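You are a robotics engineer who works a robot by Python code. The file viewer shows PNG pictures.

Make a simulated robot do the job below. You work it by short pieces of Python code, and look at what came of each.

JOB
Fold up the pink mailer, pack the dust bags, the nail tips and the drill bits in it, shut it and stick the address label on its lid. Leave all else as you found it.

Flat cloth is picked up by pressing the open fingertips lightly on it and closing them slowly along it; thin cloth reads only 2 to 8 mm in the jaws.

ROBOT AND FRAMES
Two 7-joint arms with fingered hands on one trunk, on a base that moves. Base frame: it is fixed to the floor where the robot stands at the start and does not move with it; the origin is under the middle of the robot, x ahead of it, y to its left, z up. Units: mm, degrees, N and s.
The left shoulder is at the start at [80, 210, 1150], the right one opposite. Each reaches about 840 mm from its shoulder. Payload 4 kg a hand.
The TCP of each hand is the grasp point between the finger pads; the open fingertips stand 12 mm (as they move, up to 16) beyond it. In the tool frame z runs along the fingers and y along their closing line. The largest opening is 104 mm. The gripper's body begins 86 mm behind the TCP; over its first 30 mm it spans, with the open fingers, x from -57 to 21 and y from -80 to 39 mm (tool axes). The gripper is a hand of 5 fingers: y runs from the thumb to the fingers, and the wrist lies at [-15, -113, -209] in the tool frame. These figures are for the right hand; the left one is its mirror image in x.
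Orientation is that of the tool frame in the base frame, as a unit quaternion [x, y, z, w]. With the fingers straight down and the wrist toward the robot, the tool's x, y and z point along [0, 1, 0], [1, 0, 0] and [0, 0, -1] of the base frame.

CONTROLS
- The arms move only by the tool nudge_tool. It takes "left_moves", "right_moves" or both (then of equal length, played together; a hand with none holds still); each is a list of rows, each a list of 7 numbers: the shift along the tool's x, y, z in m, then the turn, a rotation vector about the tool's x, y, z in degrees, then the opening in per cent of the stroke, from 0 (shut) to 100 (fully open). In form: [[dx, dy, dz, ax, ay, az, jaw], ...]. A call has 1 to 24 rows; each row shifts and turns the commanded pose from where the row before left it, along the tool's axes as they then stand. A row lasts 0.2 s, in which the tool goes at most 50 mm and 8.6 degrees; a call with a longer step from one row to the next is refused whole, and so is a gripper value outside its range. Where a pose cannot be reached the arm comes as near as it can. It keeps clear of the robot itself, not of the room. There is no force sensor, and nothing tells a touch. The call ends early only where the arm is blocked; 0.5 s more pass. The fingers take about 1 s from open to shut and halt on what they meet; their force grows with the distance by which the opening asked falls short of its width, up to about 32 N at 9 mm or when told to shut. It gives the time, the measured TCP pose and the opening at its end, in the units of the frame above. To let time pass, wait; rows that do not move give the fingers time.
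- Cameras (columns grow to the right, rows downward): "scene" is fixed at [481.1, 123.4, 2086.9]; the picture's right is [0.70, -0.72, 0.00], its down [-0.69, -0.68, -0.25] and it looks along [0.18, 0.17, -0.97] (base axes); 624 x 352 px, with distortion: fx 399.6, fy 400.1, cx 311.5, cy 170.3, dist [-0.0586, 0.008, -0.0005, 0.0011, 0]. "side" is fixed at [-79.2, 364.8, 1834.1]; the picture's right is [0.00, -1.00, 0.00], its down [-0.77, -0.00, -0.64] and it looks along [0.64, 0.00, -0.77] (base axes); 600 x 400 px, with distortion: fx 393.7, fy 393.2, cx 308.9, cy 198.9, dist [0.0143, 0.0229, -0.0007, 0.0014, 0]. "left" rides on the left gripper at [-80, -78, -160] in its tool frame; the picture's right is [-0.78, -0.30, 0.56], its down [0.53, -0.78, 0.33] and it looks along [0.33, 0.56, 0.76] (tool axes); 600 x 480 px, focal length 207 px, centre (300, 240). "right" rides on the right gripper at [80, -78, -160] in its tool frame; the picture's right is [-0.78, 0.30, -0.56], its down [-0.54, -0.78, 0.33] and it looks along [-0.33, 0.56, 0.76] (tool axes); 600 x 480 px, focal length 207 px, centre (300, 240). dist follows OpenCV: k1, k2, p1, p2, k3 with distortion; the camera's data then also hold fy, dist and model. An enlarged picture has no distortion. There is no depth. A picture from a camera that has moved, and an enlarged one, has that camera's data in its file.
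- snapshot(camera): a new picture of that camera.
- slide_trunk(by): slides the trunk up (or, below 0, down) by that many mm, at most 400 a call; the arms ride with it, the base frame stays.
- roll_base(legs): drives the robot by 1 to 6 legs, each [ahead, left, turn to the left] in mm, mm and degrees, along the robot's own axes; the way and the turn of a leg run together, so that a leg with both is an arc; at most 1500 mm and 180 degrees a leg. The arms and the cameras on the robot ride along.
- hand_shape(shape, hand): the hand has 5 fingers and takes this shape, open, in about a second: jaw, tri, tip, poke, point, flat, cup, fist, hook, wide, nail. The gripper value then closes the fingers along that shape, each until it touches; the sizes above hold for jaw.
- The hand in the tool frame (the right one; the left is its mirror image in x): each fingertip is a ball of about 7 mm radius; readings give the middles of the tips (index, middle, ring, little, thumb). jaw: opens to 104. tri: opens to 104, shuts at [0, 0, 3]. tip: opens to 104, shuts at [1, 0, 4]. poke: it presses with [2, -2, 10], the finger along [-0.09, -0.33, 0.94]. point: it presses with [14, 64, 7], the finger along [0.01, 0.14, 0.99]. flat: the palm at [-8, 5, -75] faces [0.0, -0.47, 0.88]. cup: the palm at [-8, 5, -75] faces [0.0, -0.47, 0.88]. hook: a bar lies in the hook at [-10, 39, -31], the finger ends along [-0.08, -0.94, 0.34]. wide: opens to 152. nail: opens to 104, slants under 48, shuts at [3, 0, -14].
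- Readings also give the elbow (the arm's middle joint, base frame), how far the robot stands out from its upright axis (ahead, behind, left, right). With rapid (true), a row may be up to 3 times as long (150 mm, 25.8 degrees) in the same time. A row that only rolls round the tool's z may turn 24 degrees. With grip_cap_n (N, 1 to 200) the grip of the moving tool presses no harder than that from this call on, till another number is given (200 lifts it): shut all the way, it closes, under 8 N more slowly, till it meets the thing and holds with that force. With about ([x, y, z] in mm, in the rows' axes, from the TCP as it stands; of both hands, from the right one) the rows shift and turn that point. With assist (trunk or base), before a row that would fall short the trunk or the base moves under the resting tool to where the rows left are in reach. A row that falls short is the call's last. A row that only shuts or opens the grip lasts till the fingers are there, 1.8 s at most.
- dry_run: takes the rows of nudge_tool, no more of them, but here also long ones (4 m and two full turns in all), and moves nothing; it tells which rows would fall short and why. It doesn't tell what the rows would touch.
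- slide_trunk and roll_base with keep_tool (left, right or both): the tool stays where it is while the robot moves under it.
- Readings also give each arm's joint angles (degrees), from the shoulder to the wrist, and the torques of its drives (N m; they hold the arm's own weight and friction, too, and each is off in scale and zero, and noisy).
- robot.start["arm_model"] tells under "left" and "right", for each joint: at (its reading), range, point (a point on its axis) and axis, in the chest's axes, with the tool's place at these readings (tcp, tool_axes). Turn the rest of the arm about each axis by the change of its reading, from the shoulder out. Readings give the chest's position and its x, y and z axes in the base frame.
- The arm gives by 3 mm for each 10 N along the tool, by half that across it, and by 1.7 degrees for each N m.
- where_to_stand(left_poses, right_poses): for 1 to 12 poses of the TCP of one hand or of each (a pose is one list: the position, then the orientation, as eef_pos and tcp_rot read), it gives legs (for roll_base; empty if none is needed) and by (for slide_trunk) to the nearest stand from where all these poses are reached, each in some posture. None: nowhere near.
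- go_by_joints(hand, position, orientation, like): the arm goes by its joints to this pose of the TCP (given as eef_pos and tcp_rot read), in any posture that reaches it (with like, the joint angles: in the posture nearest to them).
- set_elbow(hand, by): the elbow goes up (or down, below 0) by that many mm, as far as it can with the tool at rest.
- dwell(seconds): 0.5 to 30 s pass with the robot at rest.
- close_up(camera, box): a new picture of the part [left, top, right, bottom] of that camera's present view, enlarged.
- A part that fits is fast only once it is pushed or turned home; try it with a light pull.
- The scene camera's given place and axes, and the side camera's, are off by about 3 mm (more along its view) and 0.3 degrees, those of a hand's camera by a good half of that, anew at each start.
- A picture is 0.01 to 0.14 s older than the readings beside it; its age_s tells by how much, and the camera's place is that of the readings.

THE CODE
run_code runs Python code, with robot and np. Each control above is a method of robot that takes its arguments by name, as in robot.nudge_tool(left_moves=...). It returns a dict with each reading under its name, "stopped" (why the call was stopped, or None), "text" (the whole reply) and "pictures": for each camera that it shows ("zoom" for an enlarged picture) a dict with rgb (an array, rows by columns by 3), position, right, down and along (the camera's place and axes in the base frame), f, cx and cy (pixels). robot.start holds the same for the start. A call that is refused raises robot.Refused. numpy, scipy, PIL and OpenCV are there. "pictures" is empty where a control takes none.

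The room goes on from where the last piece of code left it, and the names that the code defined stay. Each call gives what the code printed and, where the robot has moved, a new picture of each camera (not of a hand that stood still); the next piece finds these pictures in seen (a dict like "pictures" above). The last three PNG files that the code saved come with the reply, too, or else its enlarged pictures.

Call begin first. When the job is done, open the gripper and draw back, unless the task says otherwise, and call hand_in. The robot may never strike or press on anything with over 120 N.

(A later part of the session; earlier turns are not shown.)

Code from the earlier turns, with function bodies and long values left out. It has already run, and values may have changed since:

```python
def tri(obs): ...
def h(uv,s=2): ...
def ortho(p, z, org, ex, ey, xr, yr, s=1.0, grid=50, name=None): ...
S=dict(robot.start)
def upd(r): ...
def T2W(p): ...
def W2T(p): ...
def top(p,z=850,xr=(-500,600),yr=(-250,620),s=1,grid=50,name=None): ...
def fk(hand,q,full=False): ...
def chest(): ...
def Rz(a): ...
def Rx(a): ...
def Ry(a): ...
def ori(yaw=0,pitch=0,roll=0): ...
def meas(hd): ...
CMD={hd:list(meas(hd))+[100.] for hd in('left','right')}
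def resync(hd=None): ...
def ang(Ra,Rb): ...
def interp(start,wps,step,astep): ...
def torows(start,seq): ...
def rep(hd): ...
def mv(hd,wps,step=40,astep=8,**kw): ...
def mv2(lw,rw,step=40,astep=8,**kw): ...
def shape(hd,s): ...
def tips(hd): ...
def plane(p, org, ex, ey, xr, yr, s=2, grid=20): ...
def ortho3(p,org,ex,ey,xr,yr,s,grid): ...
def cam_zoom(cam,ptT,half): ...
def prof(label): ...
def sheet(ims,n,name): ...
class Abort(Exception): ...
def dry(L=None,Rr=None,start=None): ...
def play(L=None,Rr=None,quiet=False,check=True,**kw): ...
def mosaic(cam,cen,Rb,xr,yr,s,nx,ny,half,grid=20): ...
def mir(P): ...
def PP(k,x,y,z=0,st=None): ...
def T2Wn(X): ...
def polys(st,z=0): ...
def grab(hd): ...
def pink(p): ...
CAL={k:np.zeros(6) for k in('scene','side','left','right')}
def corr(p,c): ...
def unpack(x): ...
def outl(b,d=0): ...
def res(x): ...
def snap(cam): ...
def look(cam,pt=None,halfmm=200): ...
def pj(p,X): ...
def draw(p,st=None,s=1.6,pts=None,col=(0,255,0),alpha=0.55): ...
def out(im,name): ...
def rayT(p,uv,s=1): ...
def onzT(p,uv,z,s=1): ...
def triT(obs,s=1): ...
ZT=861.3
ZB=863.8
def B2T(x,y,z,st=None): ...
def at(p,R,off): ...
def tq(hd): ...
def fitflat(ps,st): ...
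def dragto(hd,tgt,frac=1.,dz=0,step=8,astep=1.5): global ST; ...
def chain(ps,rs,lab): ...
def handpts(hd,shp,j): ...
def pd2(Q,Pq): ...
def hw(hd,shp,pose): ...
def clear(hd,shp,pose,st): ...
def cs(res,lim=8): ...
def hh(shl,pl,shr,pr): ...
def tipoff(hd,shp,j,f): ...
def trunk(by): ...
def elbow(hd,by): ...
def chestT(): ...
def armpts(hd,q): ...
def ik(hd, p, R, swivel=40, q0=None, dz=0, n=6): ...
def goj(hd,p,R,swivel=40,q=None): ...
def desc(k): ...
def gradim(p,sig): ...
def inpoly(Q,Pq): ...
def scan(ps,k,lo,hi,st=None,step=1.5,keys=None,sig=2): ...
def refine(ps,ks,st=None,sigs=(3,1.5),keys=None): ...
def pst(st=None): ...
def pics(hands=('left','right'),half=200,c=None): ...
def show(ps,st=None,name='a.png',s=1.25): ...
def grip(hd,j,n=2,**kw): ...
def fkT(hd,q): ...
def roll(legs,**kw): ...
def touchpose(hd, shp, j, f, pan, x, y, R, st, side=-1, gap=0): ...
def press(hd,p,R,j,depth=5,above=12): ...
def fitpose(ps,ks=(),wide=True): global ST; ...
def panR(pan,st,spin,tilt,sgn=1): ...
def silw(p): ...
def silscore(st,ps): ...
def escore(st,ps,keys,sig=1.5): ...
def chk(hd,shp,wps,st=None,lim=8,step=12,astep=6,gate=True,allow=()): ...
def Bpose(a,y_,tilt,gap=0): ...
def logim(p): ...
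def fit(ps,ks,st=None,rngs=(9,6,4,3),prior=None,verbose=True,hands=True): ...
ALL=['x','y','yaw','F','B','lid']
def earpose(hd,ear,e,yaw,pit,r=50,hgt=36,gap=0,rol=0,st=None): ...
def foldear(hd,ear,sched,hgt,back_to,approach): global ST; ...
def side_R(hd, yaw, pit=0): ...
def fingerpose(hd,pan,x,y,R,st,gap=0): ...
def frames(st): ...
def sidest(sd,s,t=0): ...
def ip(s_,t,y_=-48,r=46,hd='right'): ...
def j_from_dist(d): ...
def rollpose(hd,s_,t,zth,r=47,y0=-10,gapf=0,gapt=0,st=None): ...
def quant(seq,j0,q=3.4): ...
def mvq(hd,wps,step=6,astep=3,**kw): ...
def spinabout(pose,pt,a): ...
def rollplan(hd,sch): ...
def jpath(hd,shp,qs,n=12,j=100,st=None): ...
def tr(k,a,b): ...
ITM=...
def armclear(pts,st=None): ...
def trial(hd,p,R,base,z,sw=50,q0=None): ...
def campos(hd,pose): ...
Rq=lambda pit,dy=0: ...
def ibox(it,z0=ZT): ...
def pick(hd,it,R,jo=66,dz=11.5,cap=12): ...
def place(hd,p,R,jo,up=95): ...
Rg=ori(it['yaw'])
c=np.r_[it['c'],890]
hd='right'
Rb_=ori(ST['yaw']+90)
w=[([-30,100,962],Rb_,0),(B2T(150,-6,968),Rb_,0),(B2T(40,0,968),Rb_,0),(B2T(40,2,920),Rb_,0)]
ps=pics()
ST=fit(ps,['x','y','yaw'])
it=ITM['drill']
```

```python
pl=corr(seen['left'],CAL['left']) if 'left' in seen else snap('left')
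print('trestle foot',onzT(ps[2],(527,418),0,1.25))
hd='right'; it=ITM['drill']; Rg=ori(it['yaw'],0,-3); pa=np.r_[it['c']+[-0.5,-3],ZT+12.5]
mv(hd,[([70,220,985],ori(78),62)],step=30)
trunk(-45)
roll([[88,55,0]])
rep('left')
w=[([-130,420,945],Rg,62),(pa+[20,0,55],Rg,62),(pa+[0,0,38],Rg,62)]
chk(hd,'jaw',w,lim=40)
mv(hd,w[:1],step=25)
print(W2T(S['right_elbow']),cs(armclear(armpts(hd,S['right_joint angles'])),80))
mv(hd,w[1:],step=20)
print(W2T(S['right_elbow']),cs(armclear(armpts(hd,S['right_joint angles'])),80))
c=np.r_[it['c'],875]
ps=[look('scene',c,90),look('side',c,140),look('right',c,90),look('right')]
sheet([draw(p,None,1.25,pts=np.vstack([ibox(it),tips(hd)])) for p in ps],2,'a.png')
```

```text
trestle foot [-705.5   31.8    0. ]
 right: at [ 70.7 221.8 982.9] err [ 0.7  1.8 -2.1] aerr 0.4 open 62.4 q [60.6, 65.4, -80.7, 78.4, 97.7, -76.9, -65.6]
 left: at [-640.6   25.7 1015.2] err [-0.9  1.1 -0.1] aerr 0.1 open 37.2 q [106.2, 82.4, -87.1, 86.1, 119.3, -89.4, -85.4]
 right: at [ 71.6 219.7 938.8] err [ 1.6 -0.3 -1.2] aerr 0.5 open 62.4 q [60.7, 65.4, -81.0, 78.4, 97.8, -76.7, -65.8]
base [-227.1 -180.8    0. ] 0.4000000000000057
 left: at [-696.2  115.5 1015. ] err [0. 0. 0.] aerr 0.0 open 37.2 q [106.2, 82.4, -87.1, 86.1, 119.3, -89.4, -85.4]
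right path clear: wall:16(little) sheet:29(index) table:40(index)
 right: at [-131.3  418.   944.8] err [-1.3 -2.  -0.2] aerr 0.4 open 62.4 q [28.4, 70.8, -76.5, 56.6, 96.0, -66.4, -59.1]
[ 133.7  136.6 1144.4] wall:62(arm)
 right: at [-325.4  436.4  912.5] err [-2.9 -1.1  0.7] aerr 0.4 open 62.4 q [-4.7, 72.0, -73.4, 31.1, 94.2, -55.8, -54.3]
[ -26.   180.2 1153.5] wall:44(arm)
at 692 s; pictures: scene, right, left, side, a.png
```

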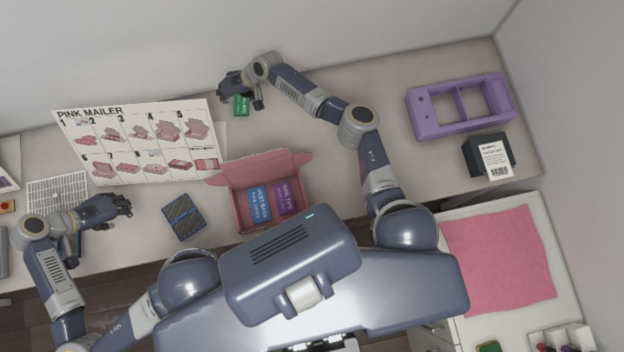

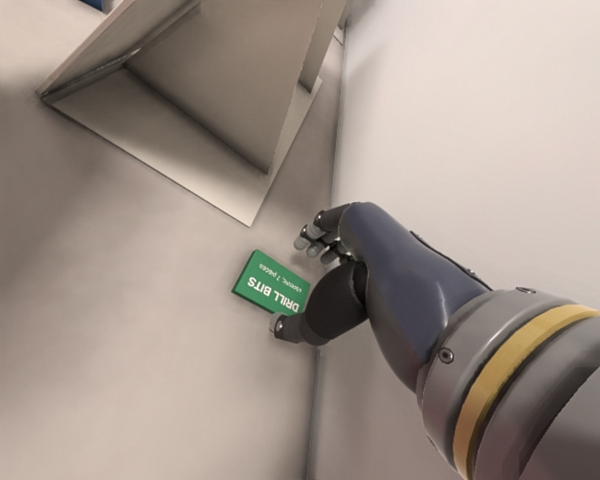

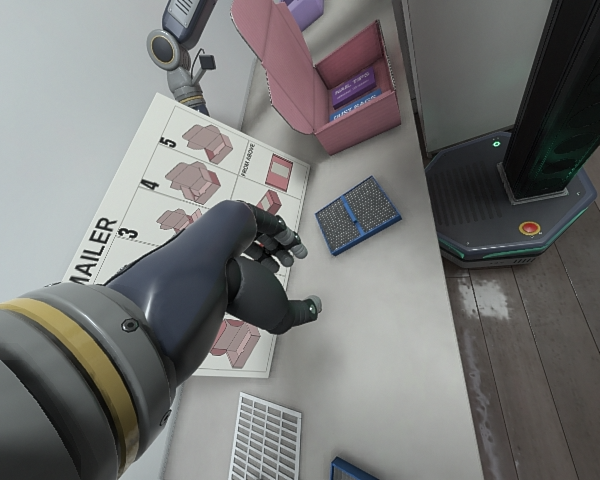

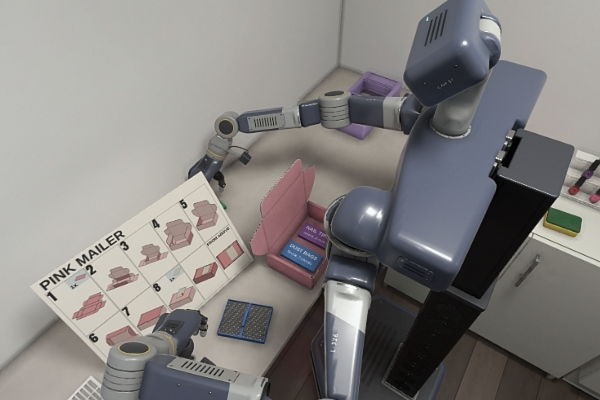

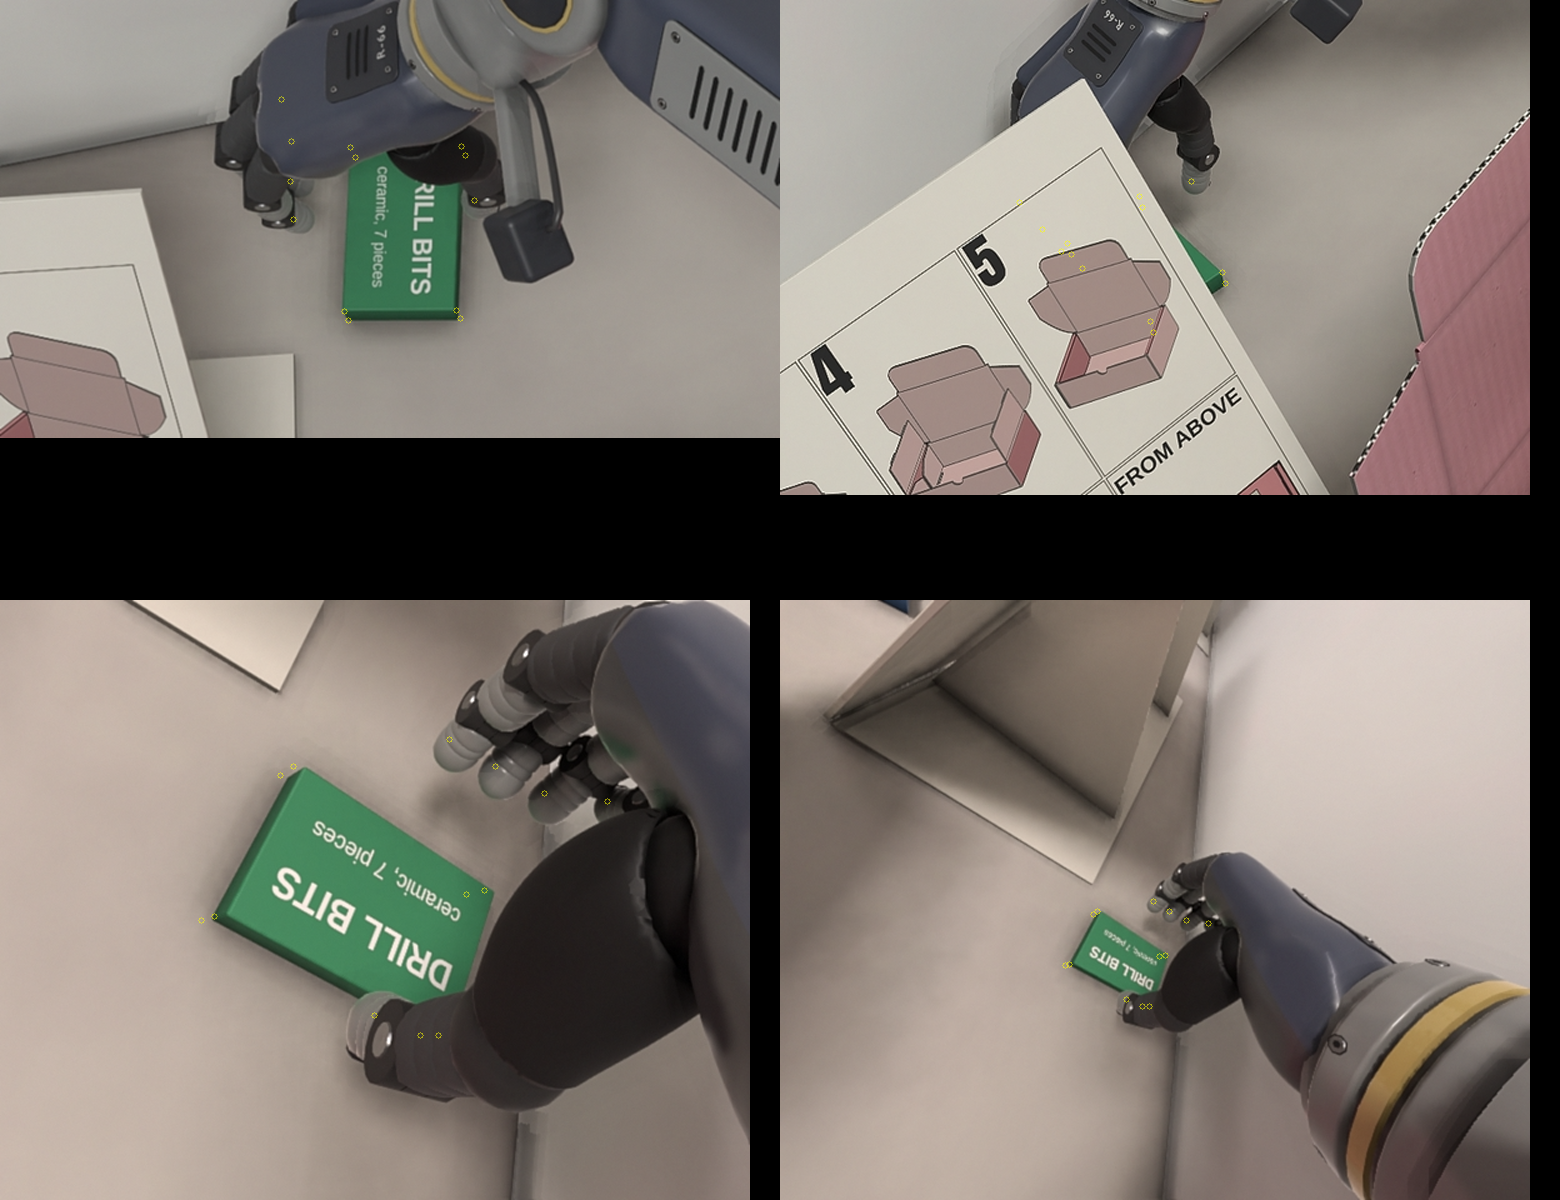

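```python
it['c']=np.array([-321.5,438.])
pick(hd,it,Rg,jo=62,dz=11)
c=np.r_[it['c'],890]
ps=[look('scene',c,90),look('side',c,140),look('right',c,90),look('right')]
sheet([draw(p,None,1.25,pts=np.vstack([ibox(it,ZT+24)])) for p in ps],2,'a.png')
```

```text
right: at [-319.7  439.8  871.9] err [-1.1  0.7 -0.4] aerr 0.4 open 62.4 q [-7.6, 68.9, -70.7, 23.8, 95.1, -53.6, -61.4]
dtq [-0.4 -1.  -0.4 -0.1  0.1 -0.1 -0. ] [867.5 868.1 872.6 885.5 869.7]
right opening 44.9 [[6.5, 29.7, 3.8], [-11.2, 29.9, 3.7], [-26.8, 30.2, -0.3], [-41.7, 25.7, -11.3], [1.3, -30.5, 2.5]]
[868.  868.9 873.7 885.4 869.5]
 right: at [-320.3  439.1  895.5] err [-1.7 -0.  -0.8] aerr 0.4 open 44.9 q [-5.3, 71.2, -74.3, 28.7, 96.3, -54.6, -57.1]
at 696 s; pictures: scene, right, side, a.png
```

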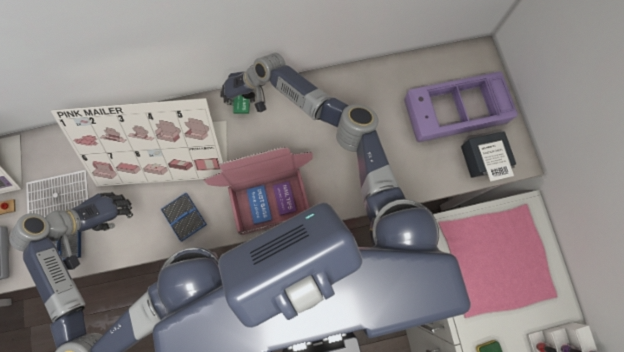

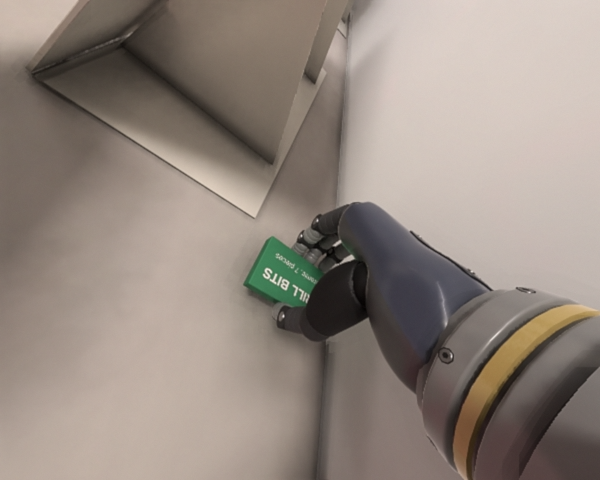

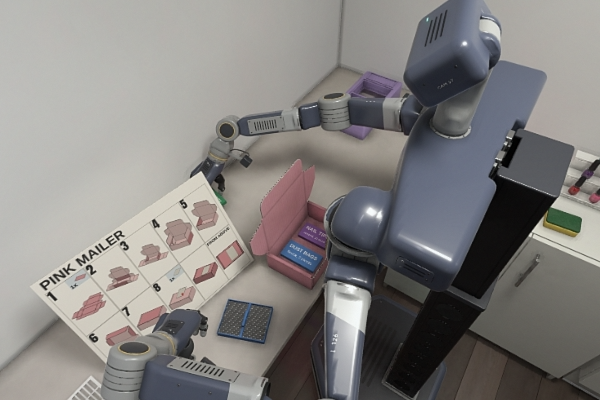

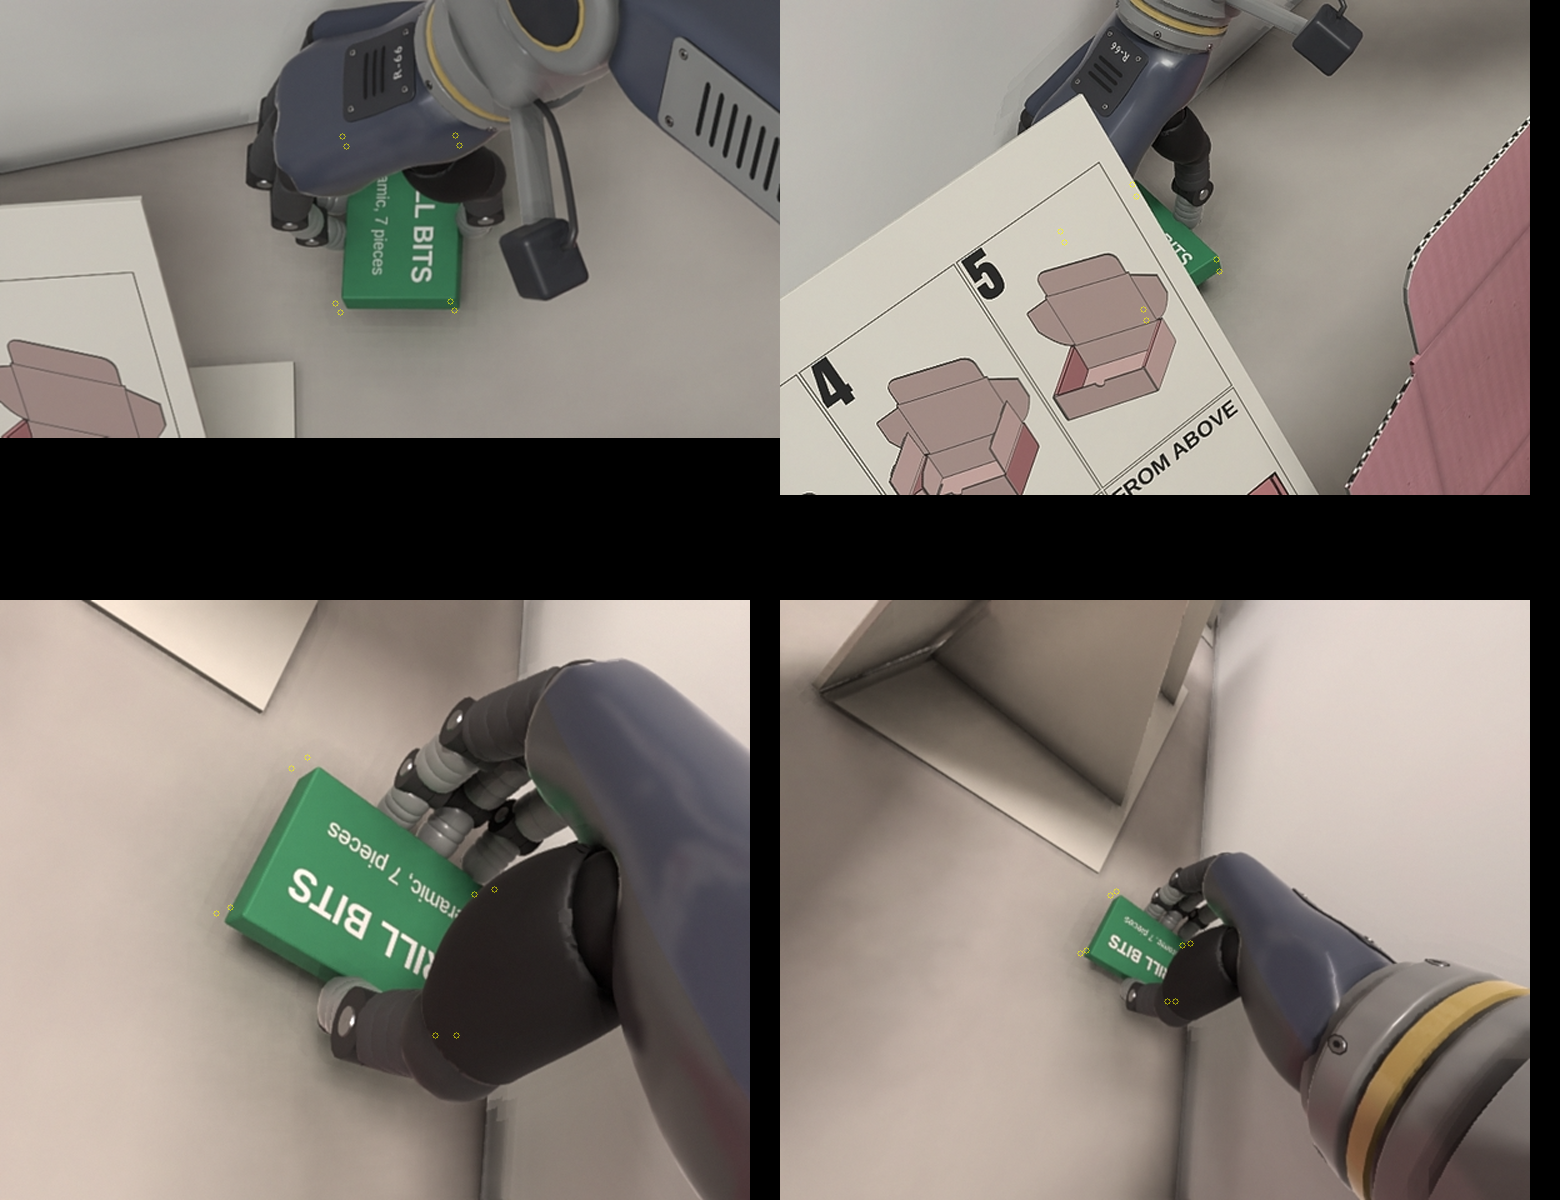

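```python
hd='right'
mv(hd,[([-280,430,908],Rg,0),([-100,400,910],Rg,0),([20,330,915],Rg,0)],step=20,astep=5)
roll([[-130,0,0]])
trunk(45)
Rb_=ori(ST['yaw']+90,0,-3)
w=[([-20,110,964],Rb_,0),(B2T(150,-6,970),Rb_,0),(B2T(-33,0,970),Rb_,0),(B2T(-33,1,925),Rb_,0)]
chk(hd,'jaw',[(a,b,48) for a,b,c in w],lim=20)
mv(hd,w,step=20,astep=5)
ps=pics(); ST=fit(ps,['x','y','yaw']); show(ps,ST)
print(cs(clear(hd,'jaw',(B2T(-33,1,ZB+22.5),Rb_,53),ST),14))
```

```text
right: at [ 15.9 329.3 915.4] err [-4.1 -0.7  0.4] aerr 0.4 open 44.4 q [58.4, 63.0, -80.7, 74.0, 94.9, -73.4, -70.3]
base [-222.7 -315.3    0. ] 0.5
 left: at [-695.4  -15.7 1060.1] err [-0.6  0.3 -0.4] aerr 0.2 open 37.2 q [106.1, 82.5, -86.7, 86.1, 119.4, -89.7, -85.1]
 right: at [ 17.8 199.5 959.2] err [-0.8 -0.9 -0.6] aerr 0.0 open 44.4 q [58.5, 63.3, -80.6, 74.2, 95.0, -73.7, -70.0]
right path clear: iL:15(middle-) pL:15(middle-) lid:19(little+) sL:19(middle+)
 right: at [-324.6   97.2  925.3] err [-0.1  0.7  0.3] aerr 0.3 open 44.4 q [17.0, 55.2, -85.9, 84.5, 70.2, -55.9, -31.3]
{'x': -291.2, 'y': 96.9, 'yaw': 2.3} n 974 med 0.77
iL:4(middle-) pL:4(middle+) eBL:7(middle+) sL:8(middle+) base:11(index+)
at 710 s; pictures: scene, right, left, side, a.png
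```

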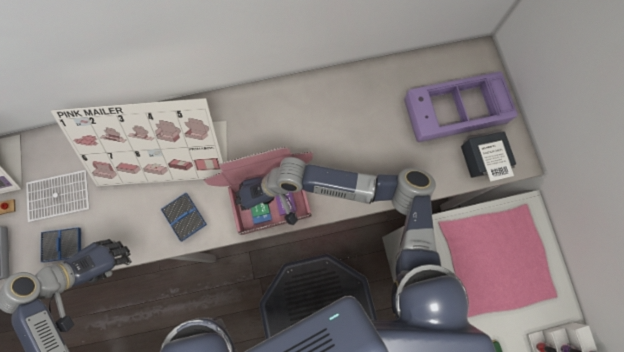

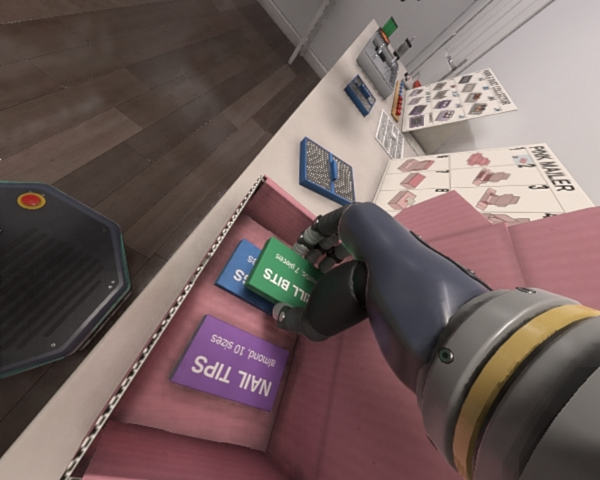

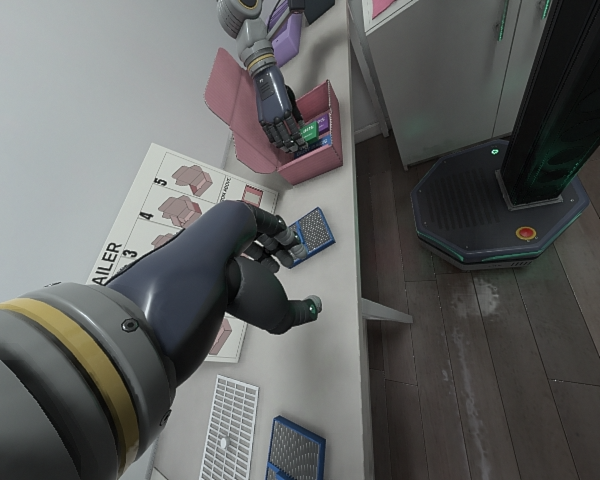

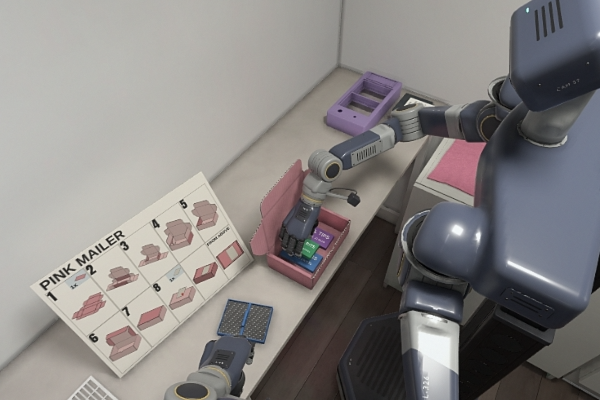

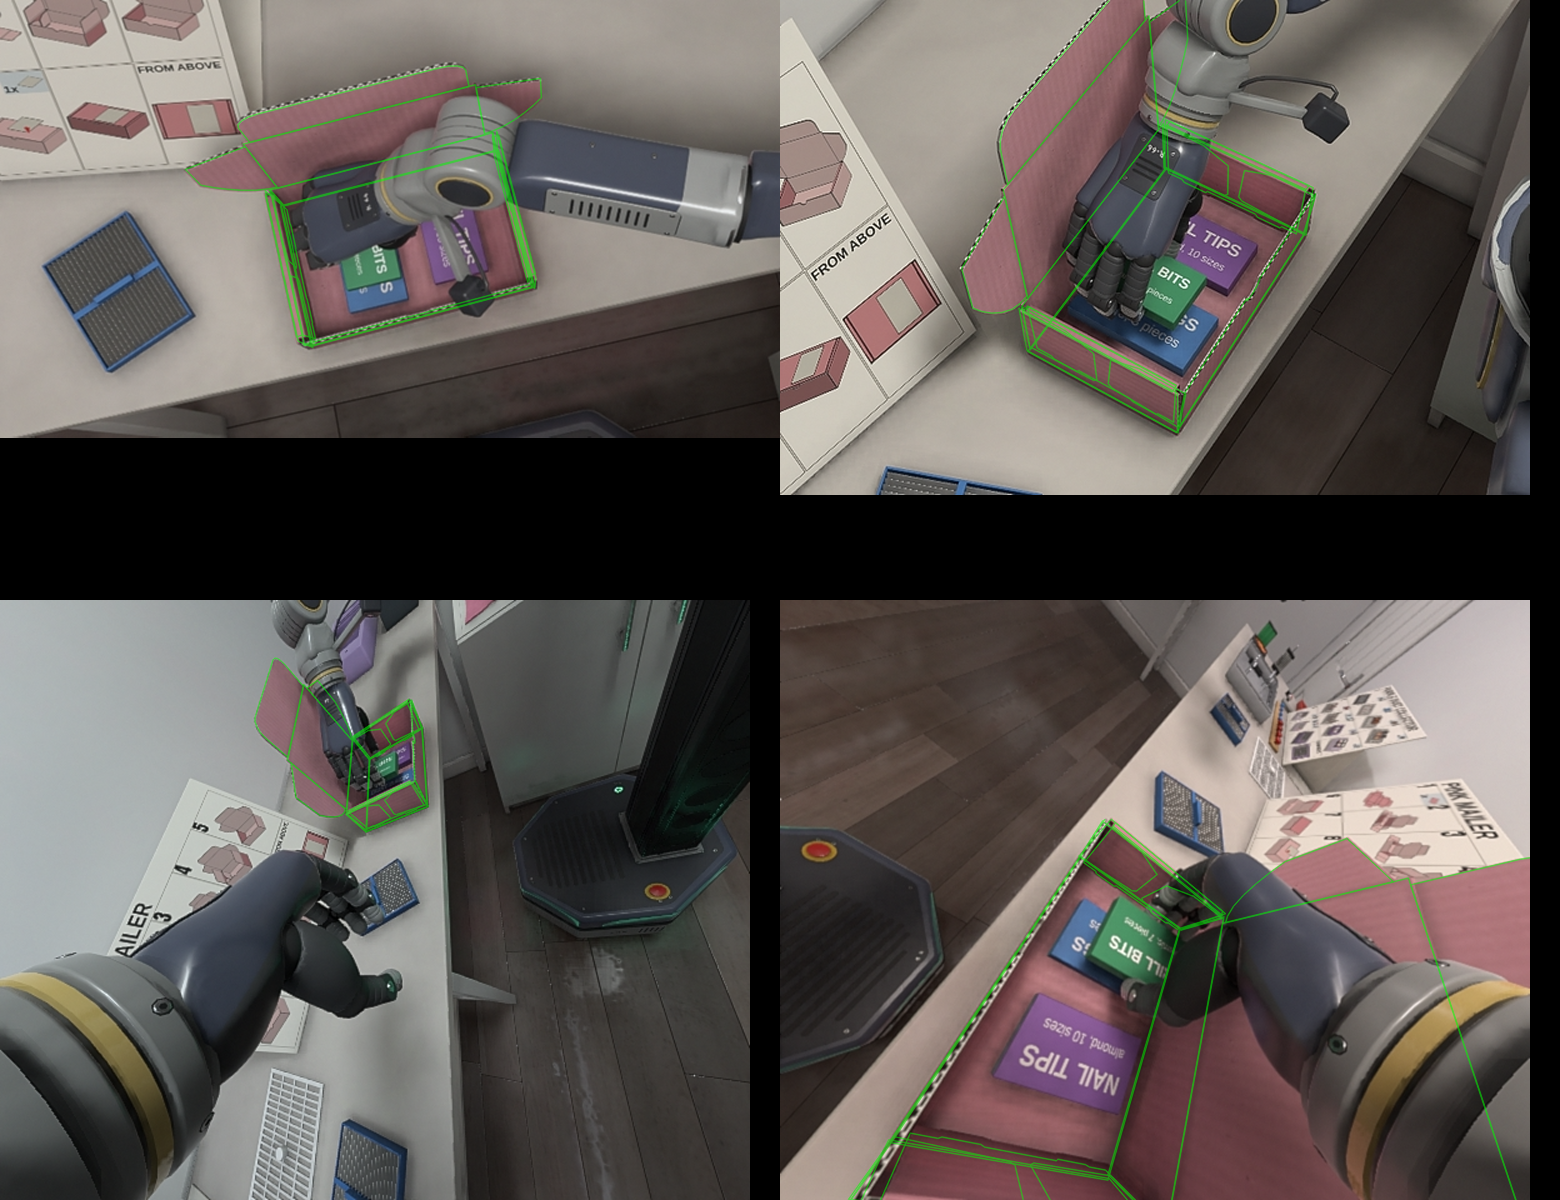

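```python
place(hd,B2T(-33,1,ZB+22.5),Rb_,52,up=85)
Rw=ori(ST['yaw']+94)
mv(hd,[(B2T(104.5,-10,975),Rw,36)],step=30)
ps=pics(); ST=fit(ps,['x','y','yaw']); show(ps,ST)
```

```text
right: at [-324.8   97.1  888.7] err [-0.5  0.6  2.4] aerr 0.5 open 44.4 q [16.9, 51.9, -88.1, 80.2, 69.6, -51.6, -35.2]
dtq [-0.  -1.1 -1.2 -0.3  0.  -0.5 -0. ]
right opening 53.8 [[5.2, 34.2, 4.7], [-10.5, 34.4, 3.8], [-27.1, 35.0, -0.2], [-41.8, 30.4, -11.9], [0.3, -34.9, 3.2]]
 right: at [-323.7   97.   972.6] err [0.5 0.4 1.3] aerr 0.4 open 54.0 q [16.6, 59.8, -82.6, 88.5, 72.4, -60.5, -27.2]
 right: at [-188.7   92.   976. ] err [-2.3  1.   1. ] aerr 0.2 open 37.2 q [42.3, 58.3, -85.3, 96.4, 85.5, -71.1, -48.0]
{'x': -291.6, 'y': 96.9, 'yaw': 2.3} n 1202 med 0.98
at 717 s; pictures: scene, right, side, a.png
```

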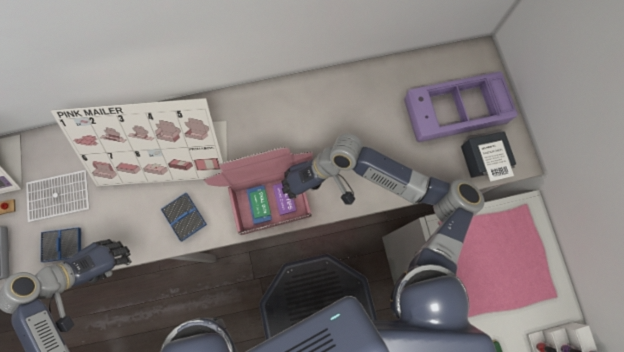

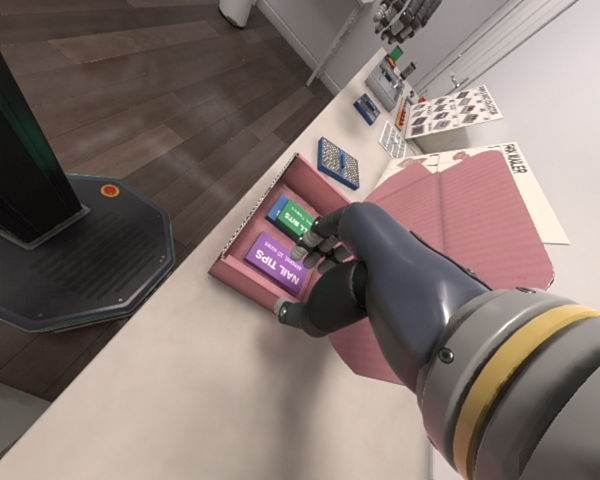

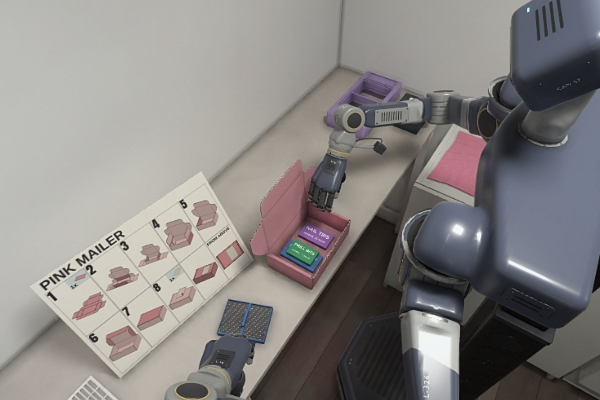

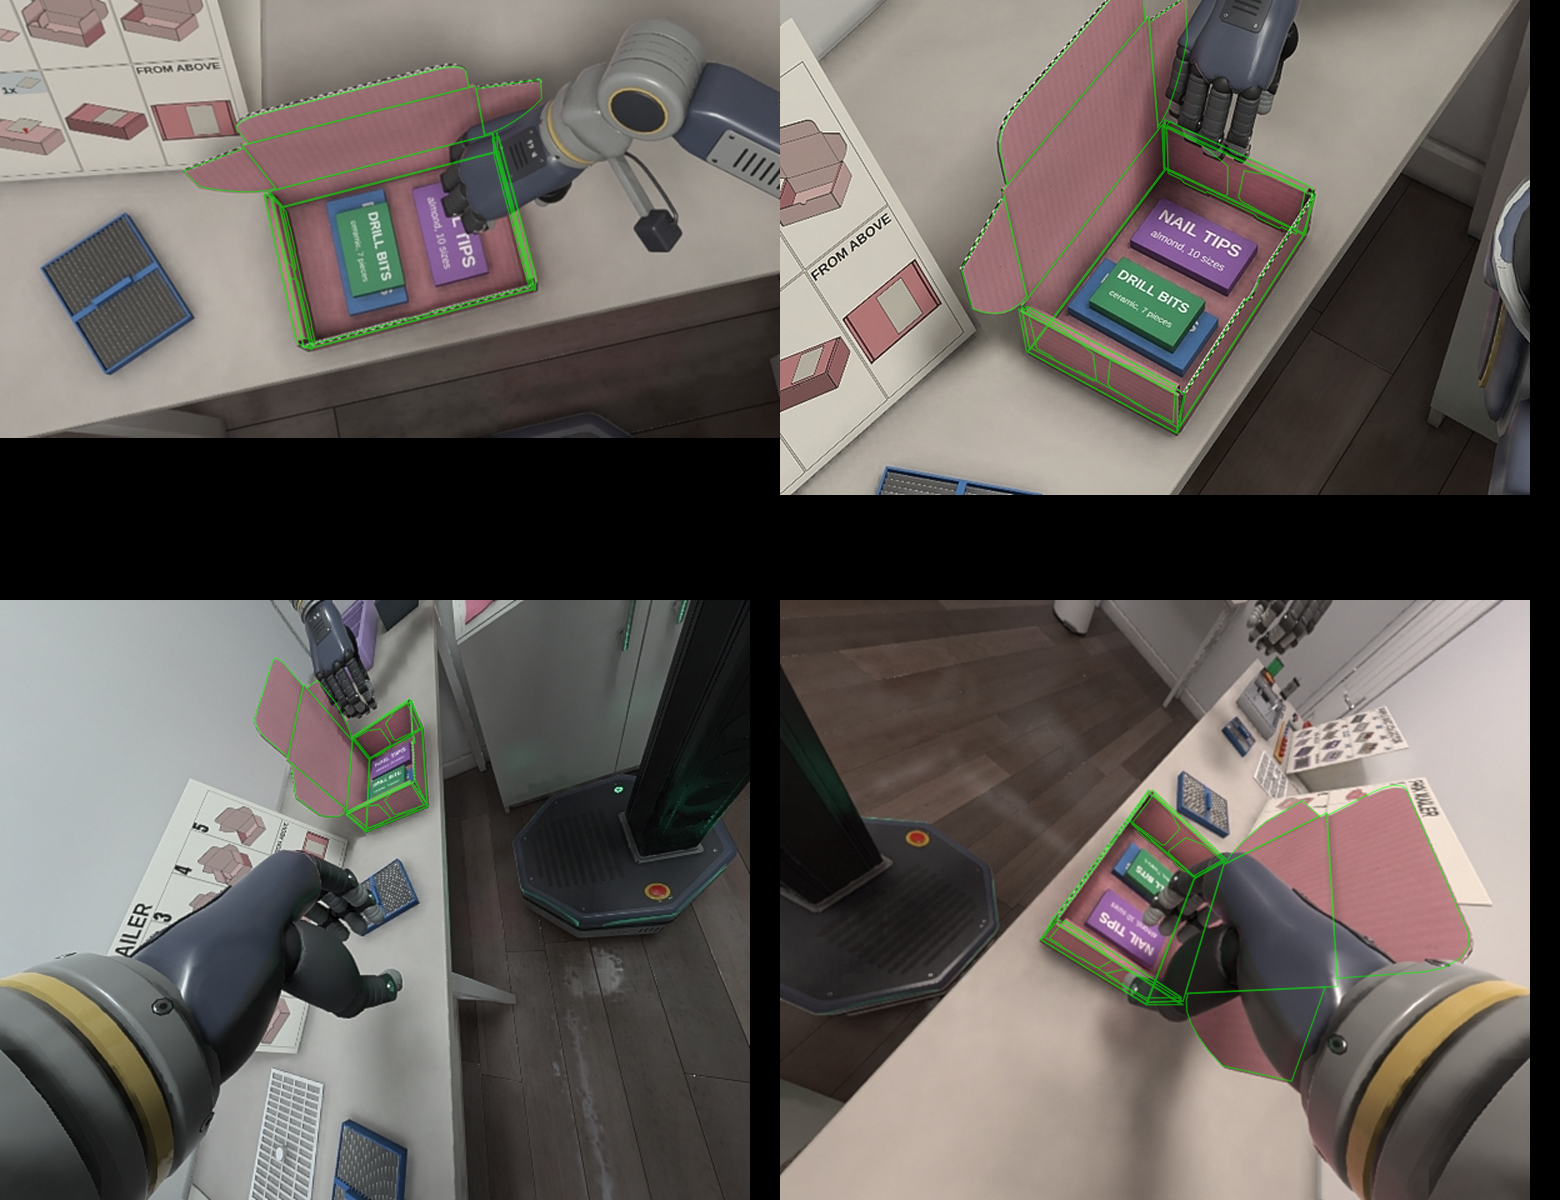

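```python
hd='right'
Rw=ori(ST['yaw']+94)
w=[(B2T(104.5,-10,975),Rw,32),(B2T(104.5,-10,908),Rw,32)]
chk(hd,'jaw',w,lim=12)
mv(hd,w,step=20)
grip(hd,0,2,grip_cap_n=12)
ps=pics(); ST=fit(ps,['x','y','yaw'])
dragto(hd,dict(x=-172,y=92,yaw=0),step=10)
grip(hd,32,2,grip_cap_n=200)
p,R,j=CMD[hd]
mv(hd,[(p+[0,0,40],R,j),(p+[10,-15,95],R,j)],step=20)
roll([[-125,-45,0]])
ps=pics(); ST=fit(ps,ALL); show(ps,ST)
```

```text
right path clear: sR:11(thumb-) pR:12(thumb-)
 right: at [-185.6   91.1  907.6] err [ 1.2  0.  -0.4] aerr 0.1 open 32.1 q [43.7, 51.5, -91.2, 90.1, 81.2, -65.6, -55.5]
right opening 4.1 [[5.8, 8.7, 3.3], [-10.2, 8.8, 3.9], [-27.2, 6.6, 0.5], [-42.3, 5.7, -12.5], [1.0, -10.7, 3.9]]
{'x': -290.1, 'y': 98.3, 'yaw': 1.5} n 1180 med 0.89
 right: at [-69.9  81.1 908.9] err [-1.  -1.1  0.9] aerr 0.3 open 4.1 q [65.2, 53.1, -94.7, 92.7, 87.6, -73.1, -70.6]
expected [-172.   92.] 0.0 [-0.4, 7.35, 3.47, 4.93, 0.89, 0.08, 0.01] [[5.3, 10.3, 3.9], [-10.2, 8.8, 3.9], [-26.4, 5.9, -0.2], [-42.1, 5.7, -12.7], [1.1, -10.2, 2.8]]
right opening 32.2 [[5.9, 24.6, 4.8], [-11.4, 23.5, 4.0], [-26.3, 24.1, -0.8], [-42.8, 26.2, -11.7], [0.0, -25.5, 3.0]]
 right: at [ -57.7   66.  1002.9] err [ 1.3 -1.1 -0.1] aerr 0.2 open 32.2 q [67.2, 61.9, -86.5, 103.7, 95.4, -80.8, -60.9]
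base [-180.8 -438.3    0. ] 0.4000000000000057
{'x': -172.2, 'y': 97.0, 'yaw': -2.9, 'F': 82.0, 'B': 88.6, 'lid': -2.0} n 1051 med 0.89
at 729 s; pictures: scene, right, left, side, a.png
```

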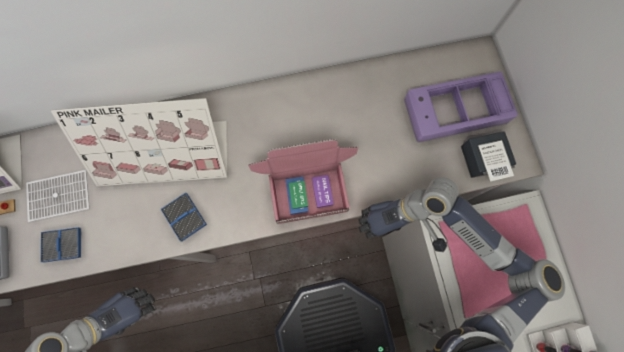

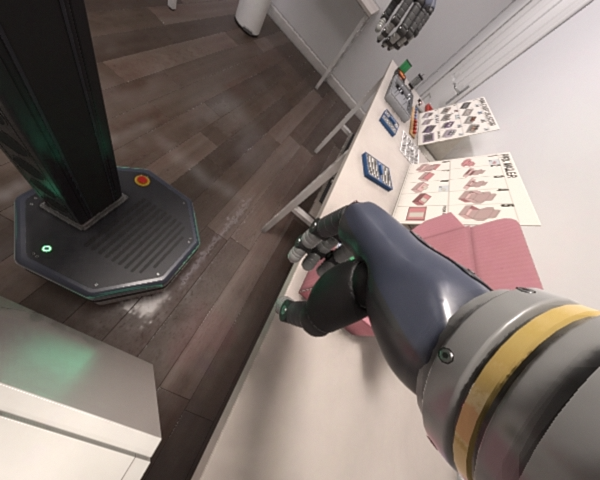

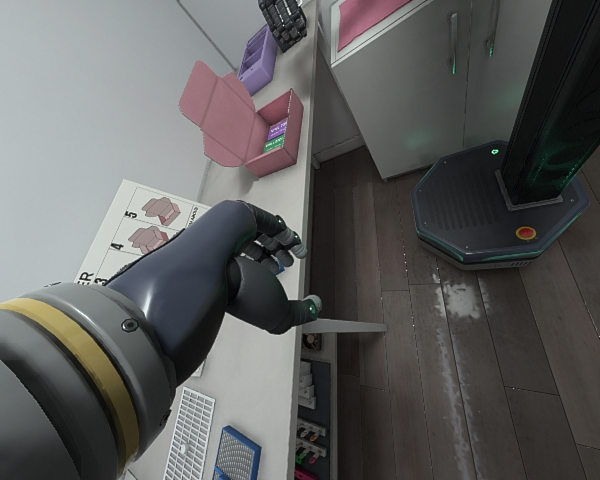

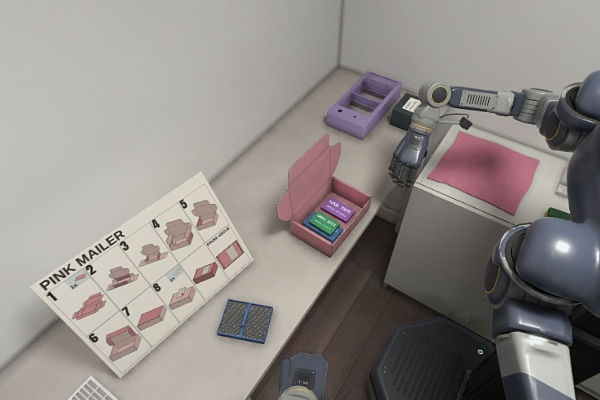

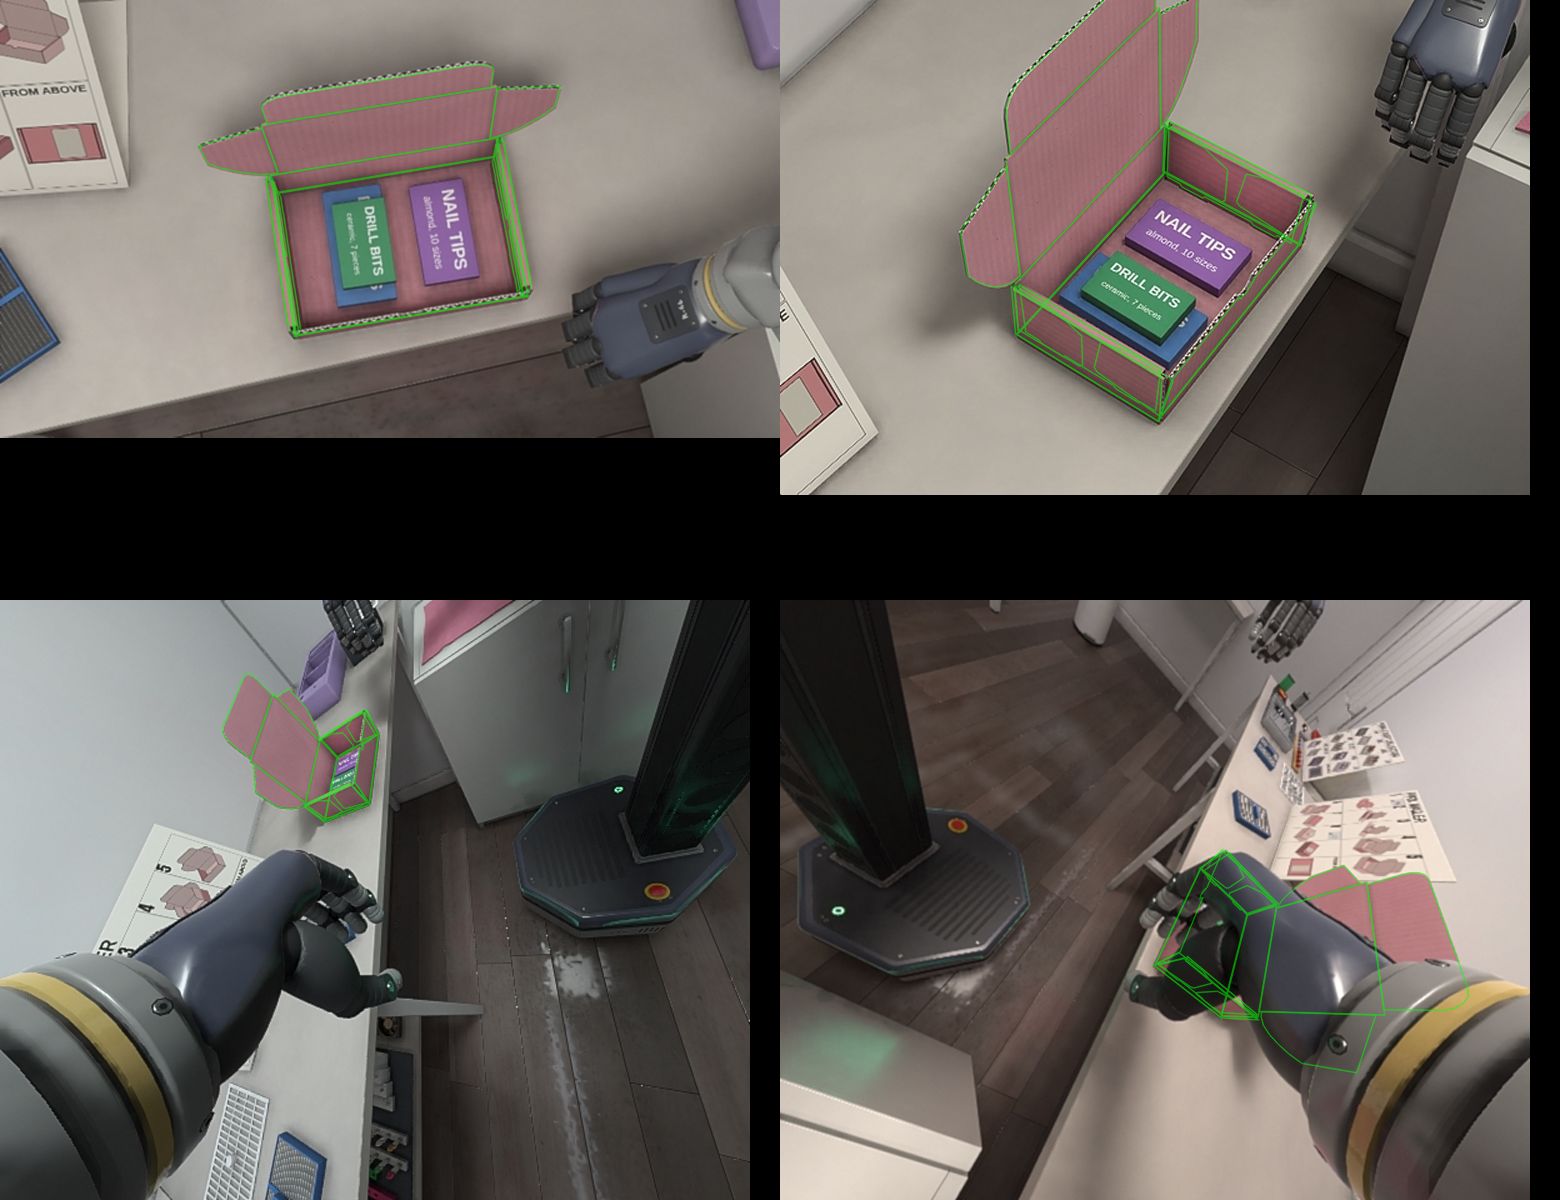

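```python
def tuckpose(hd,b,lid=None,x0=0,rt=38,j=0,up=0,st=None,lead=0):
    st=dict(st or ST,tuck=b); 
    if lid is not None: st['lid']=lid
    sg=1 if hd=='right' else -1
    R=ori(st['yaw'],st['B']+st['lid']+b-90+lead)@Rz(-sg*4)
    return (PP('tuck',x0,267.9+rt+up,0,st)-R@[0,0,3.5],R,j),st
print(ori(4)-ori(0)@Rz(-4))
LH=(B2T(-104.5,-14,905),ori(ST['yaw']-96),32)
print('left',cs(clear('left','jaw',LH,ST),12))
q0=None
for b,lid in [(0,-2),(25,-3),(50,-4),(75,-6),(102,-8)]:
    pose,st=tuckpose('right',b,lid,x0=-10)
    print(b,pose[0].round(),cs(clear('right','jaw',pose,st),25),hh('jaw',LH,'jaw',pose))
    for z in (1290,1370): q0=trial('right',pose[0],pose[1],(-181,-438),z,60,q0=q0)
sheet([draw(look('side',B2T(0,-40,900),110),None,1.25),draw(look('scene',B2T(0,0,900),110),None,1.25),draw(look('side',np.array([-640,235,910.]),120),None,1.25),draw(look('scene',np.array([-640,235,910.]),120),None,1.25)],2,'a.png')
```

```text
[[0. 0. 0.]
 [0. 0. 0.]
 [0. 0. 0.]]
left sL:12(thumb-)
0 [-178.  178. 1102.] tuck:-2(index-) hands 120 little/thumb
(-181, -438) 1290 q [  7.  77. -63.  68.  40. -88.  49.] e 0.0 sw 60 elb [  79.  -72. 1212.] 
(-181, -438) 1370 q [  8.  68. -68.  67.  35. -79.  52.] e 0.0 sw 60 elb [  84.  -86. 1253.] 
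25 [-179.  163. 1099.] tuck:-2(index-) hands 111 little/thumb
(-181, -438) 1290 q [ 13.  65. -72.  90.  11. -83.  63.] e 0.0 sw 60 elb [ 108.  -98. 1160.] 
(-181, -438) 1370 q [ 15.  58. -79.  87.   4. -75.  69.] e 0.0 sw 60 elb [ 113. -119. 1207.] 
50 [-179.  151. 1089.] tuck:-2(index-) hands 92 cam/cam
(-181, -438) 1290 q [ 18.  54. -87.  97. -25. -78.  78.] e 0.0 sw 60 elb [ 124. -133. 1114.] 
(-181, -438) 1370 q [ 20.  48. -94.  88. -35. -72.  89.] e 0.0 sw 60 elb [ 122. -154. 1170.] 
75 [-180.  147. 1075.] tuck:-2(index-) hands 75 middle/thumb
(-181, -438) 1290 q [ 20.  45. -98.  86. -62. -77.  99.] e 0.0 sw 60 elb [ 122. -162. 1081.] 
(-181, -438) 1370 q [  17.   39. -101.   72.  -69.  -77.  111.] e 0.0 sw 60 elb [ 104. -178. 1141.] 
102 [-180.  149. 1056.] tuck:-2(index-) F:18(wrist-) hands 42 middle/thumb
(-181, -438) 1290 q [ 10.  38. -93.  58. -94. -87. 123.] e 0.0 sw 60 elb [  80. -178. 1055.] F:24(arm) table:39(arm) eFR:58(arm) base:59(arm)
(-181, -438) 1370 q [ -7.  34. -81.  33. -96. -93. 138.] e 0.0 sw 60 elb [  28. -191. 1120.] F:24(arm) table:39(arm) base:59(arm)
at 729 s; pictures: a.png
```

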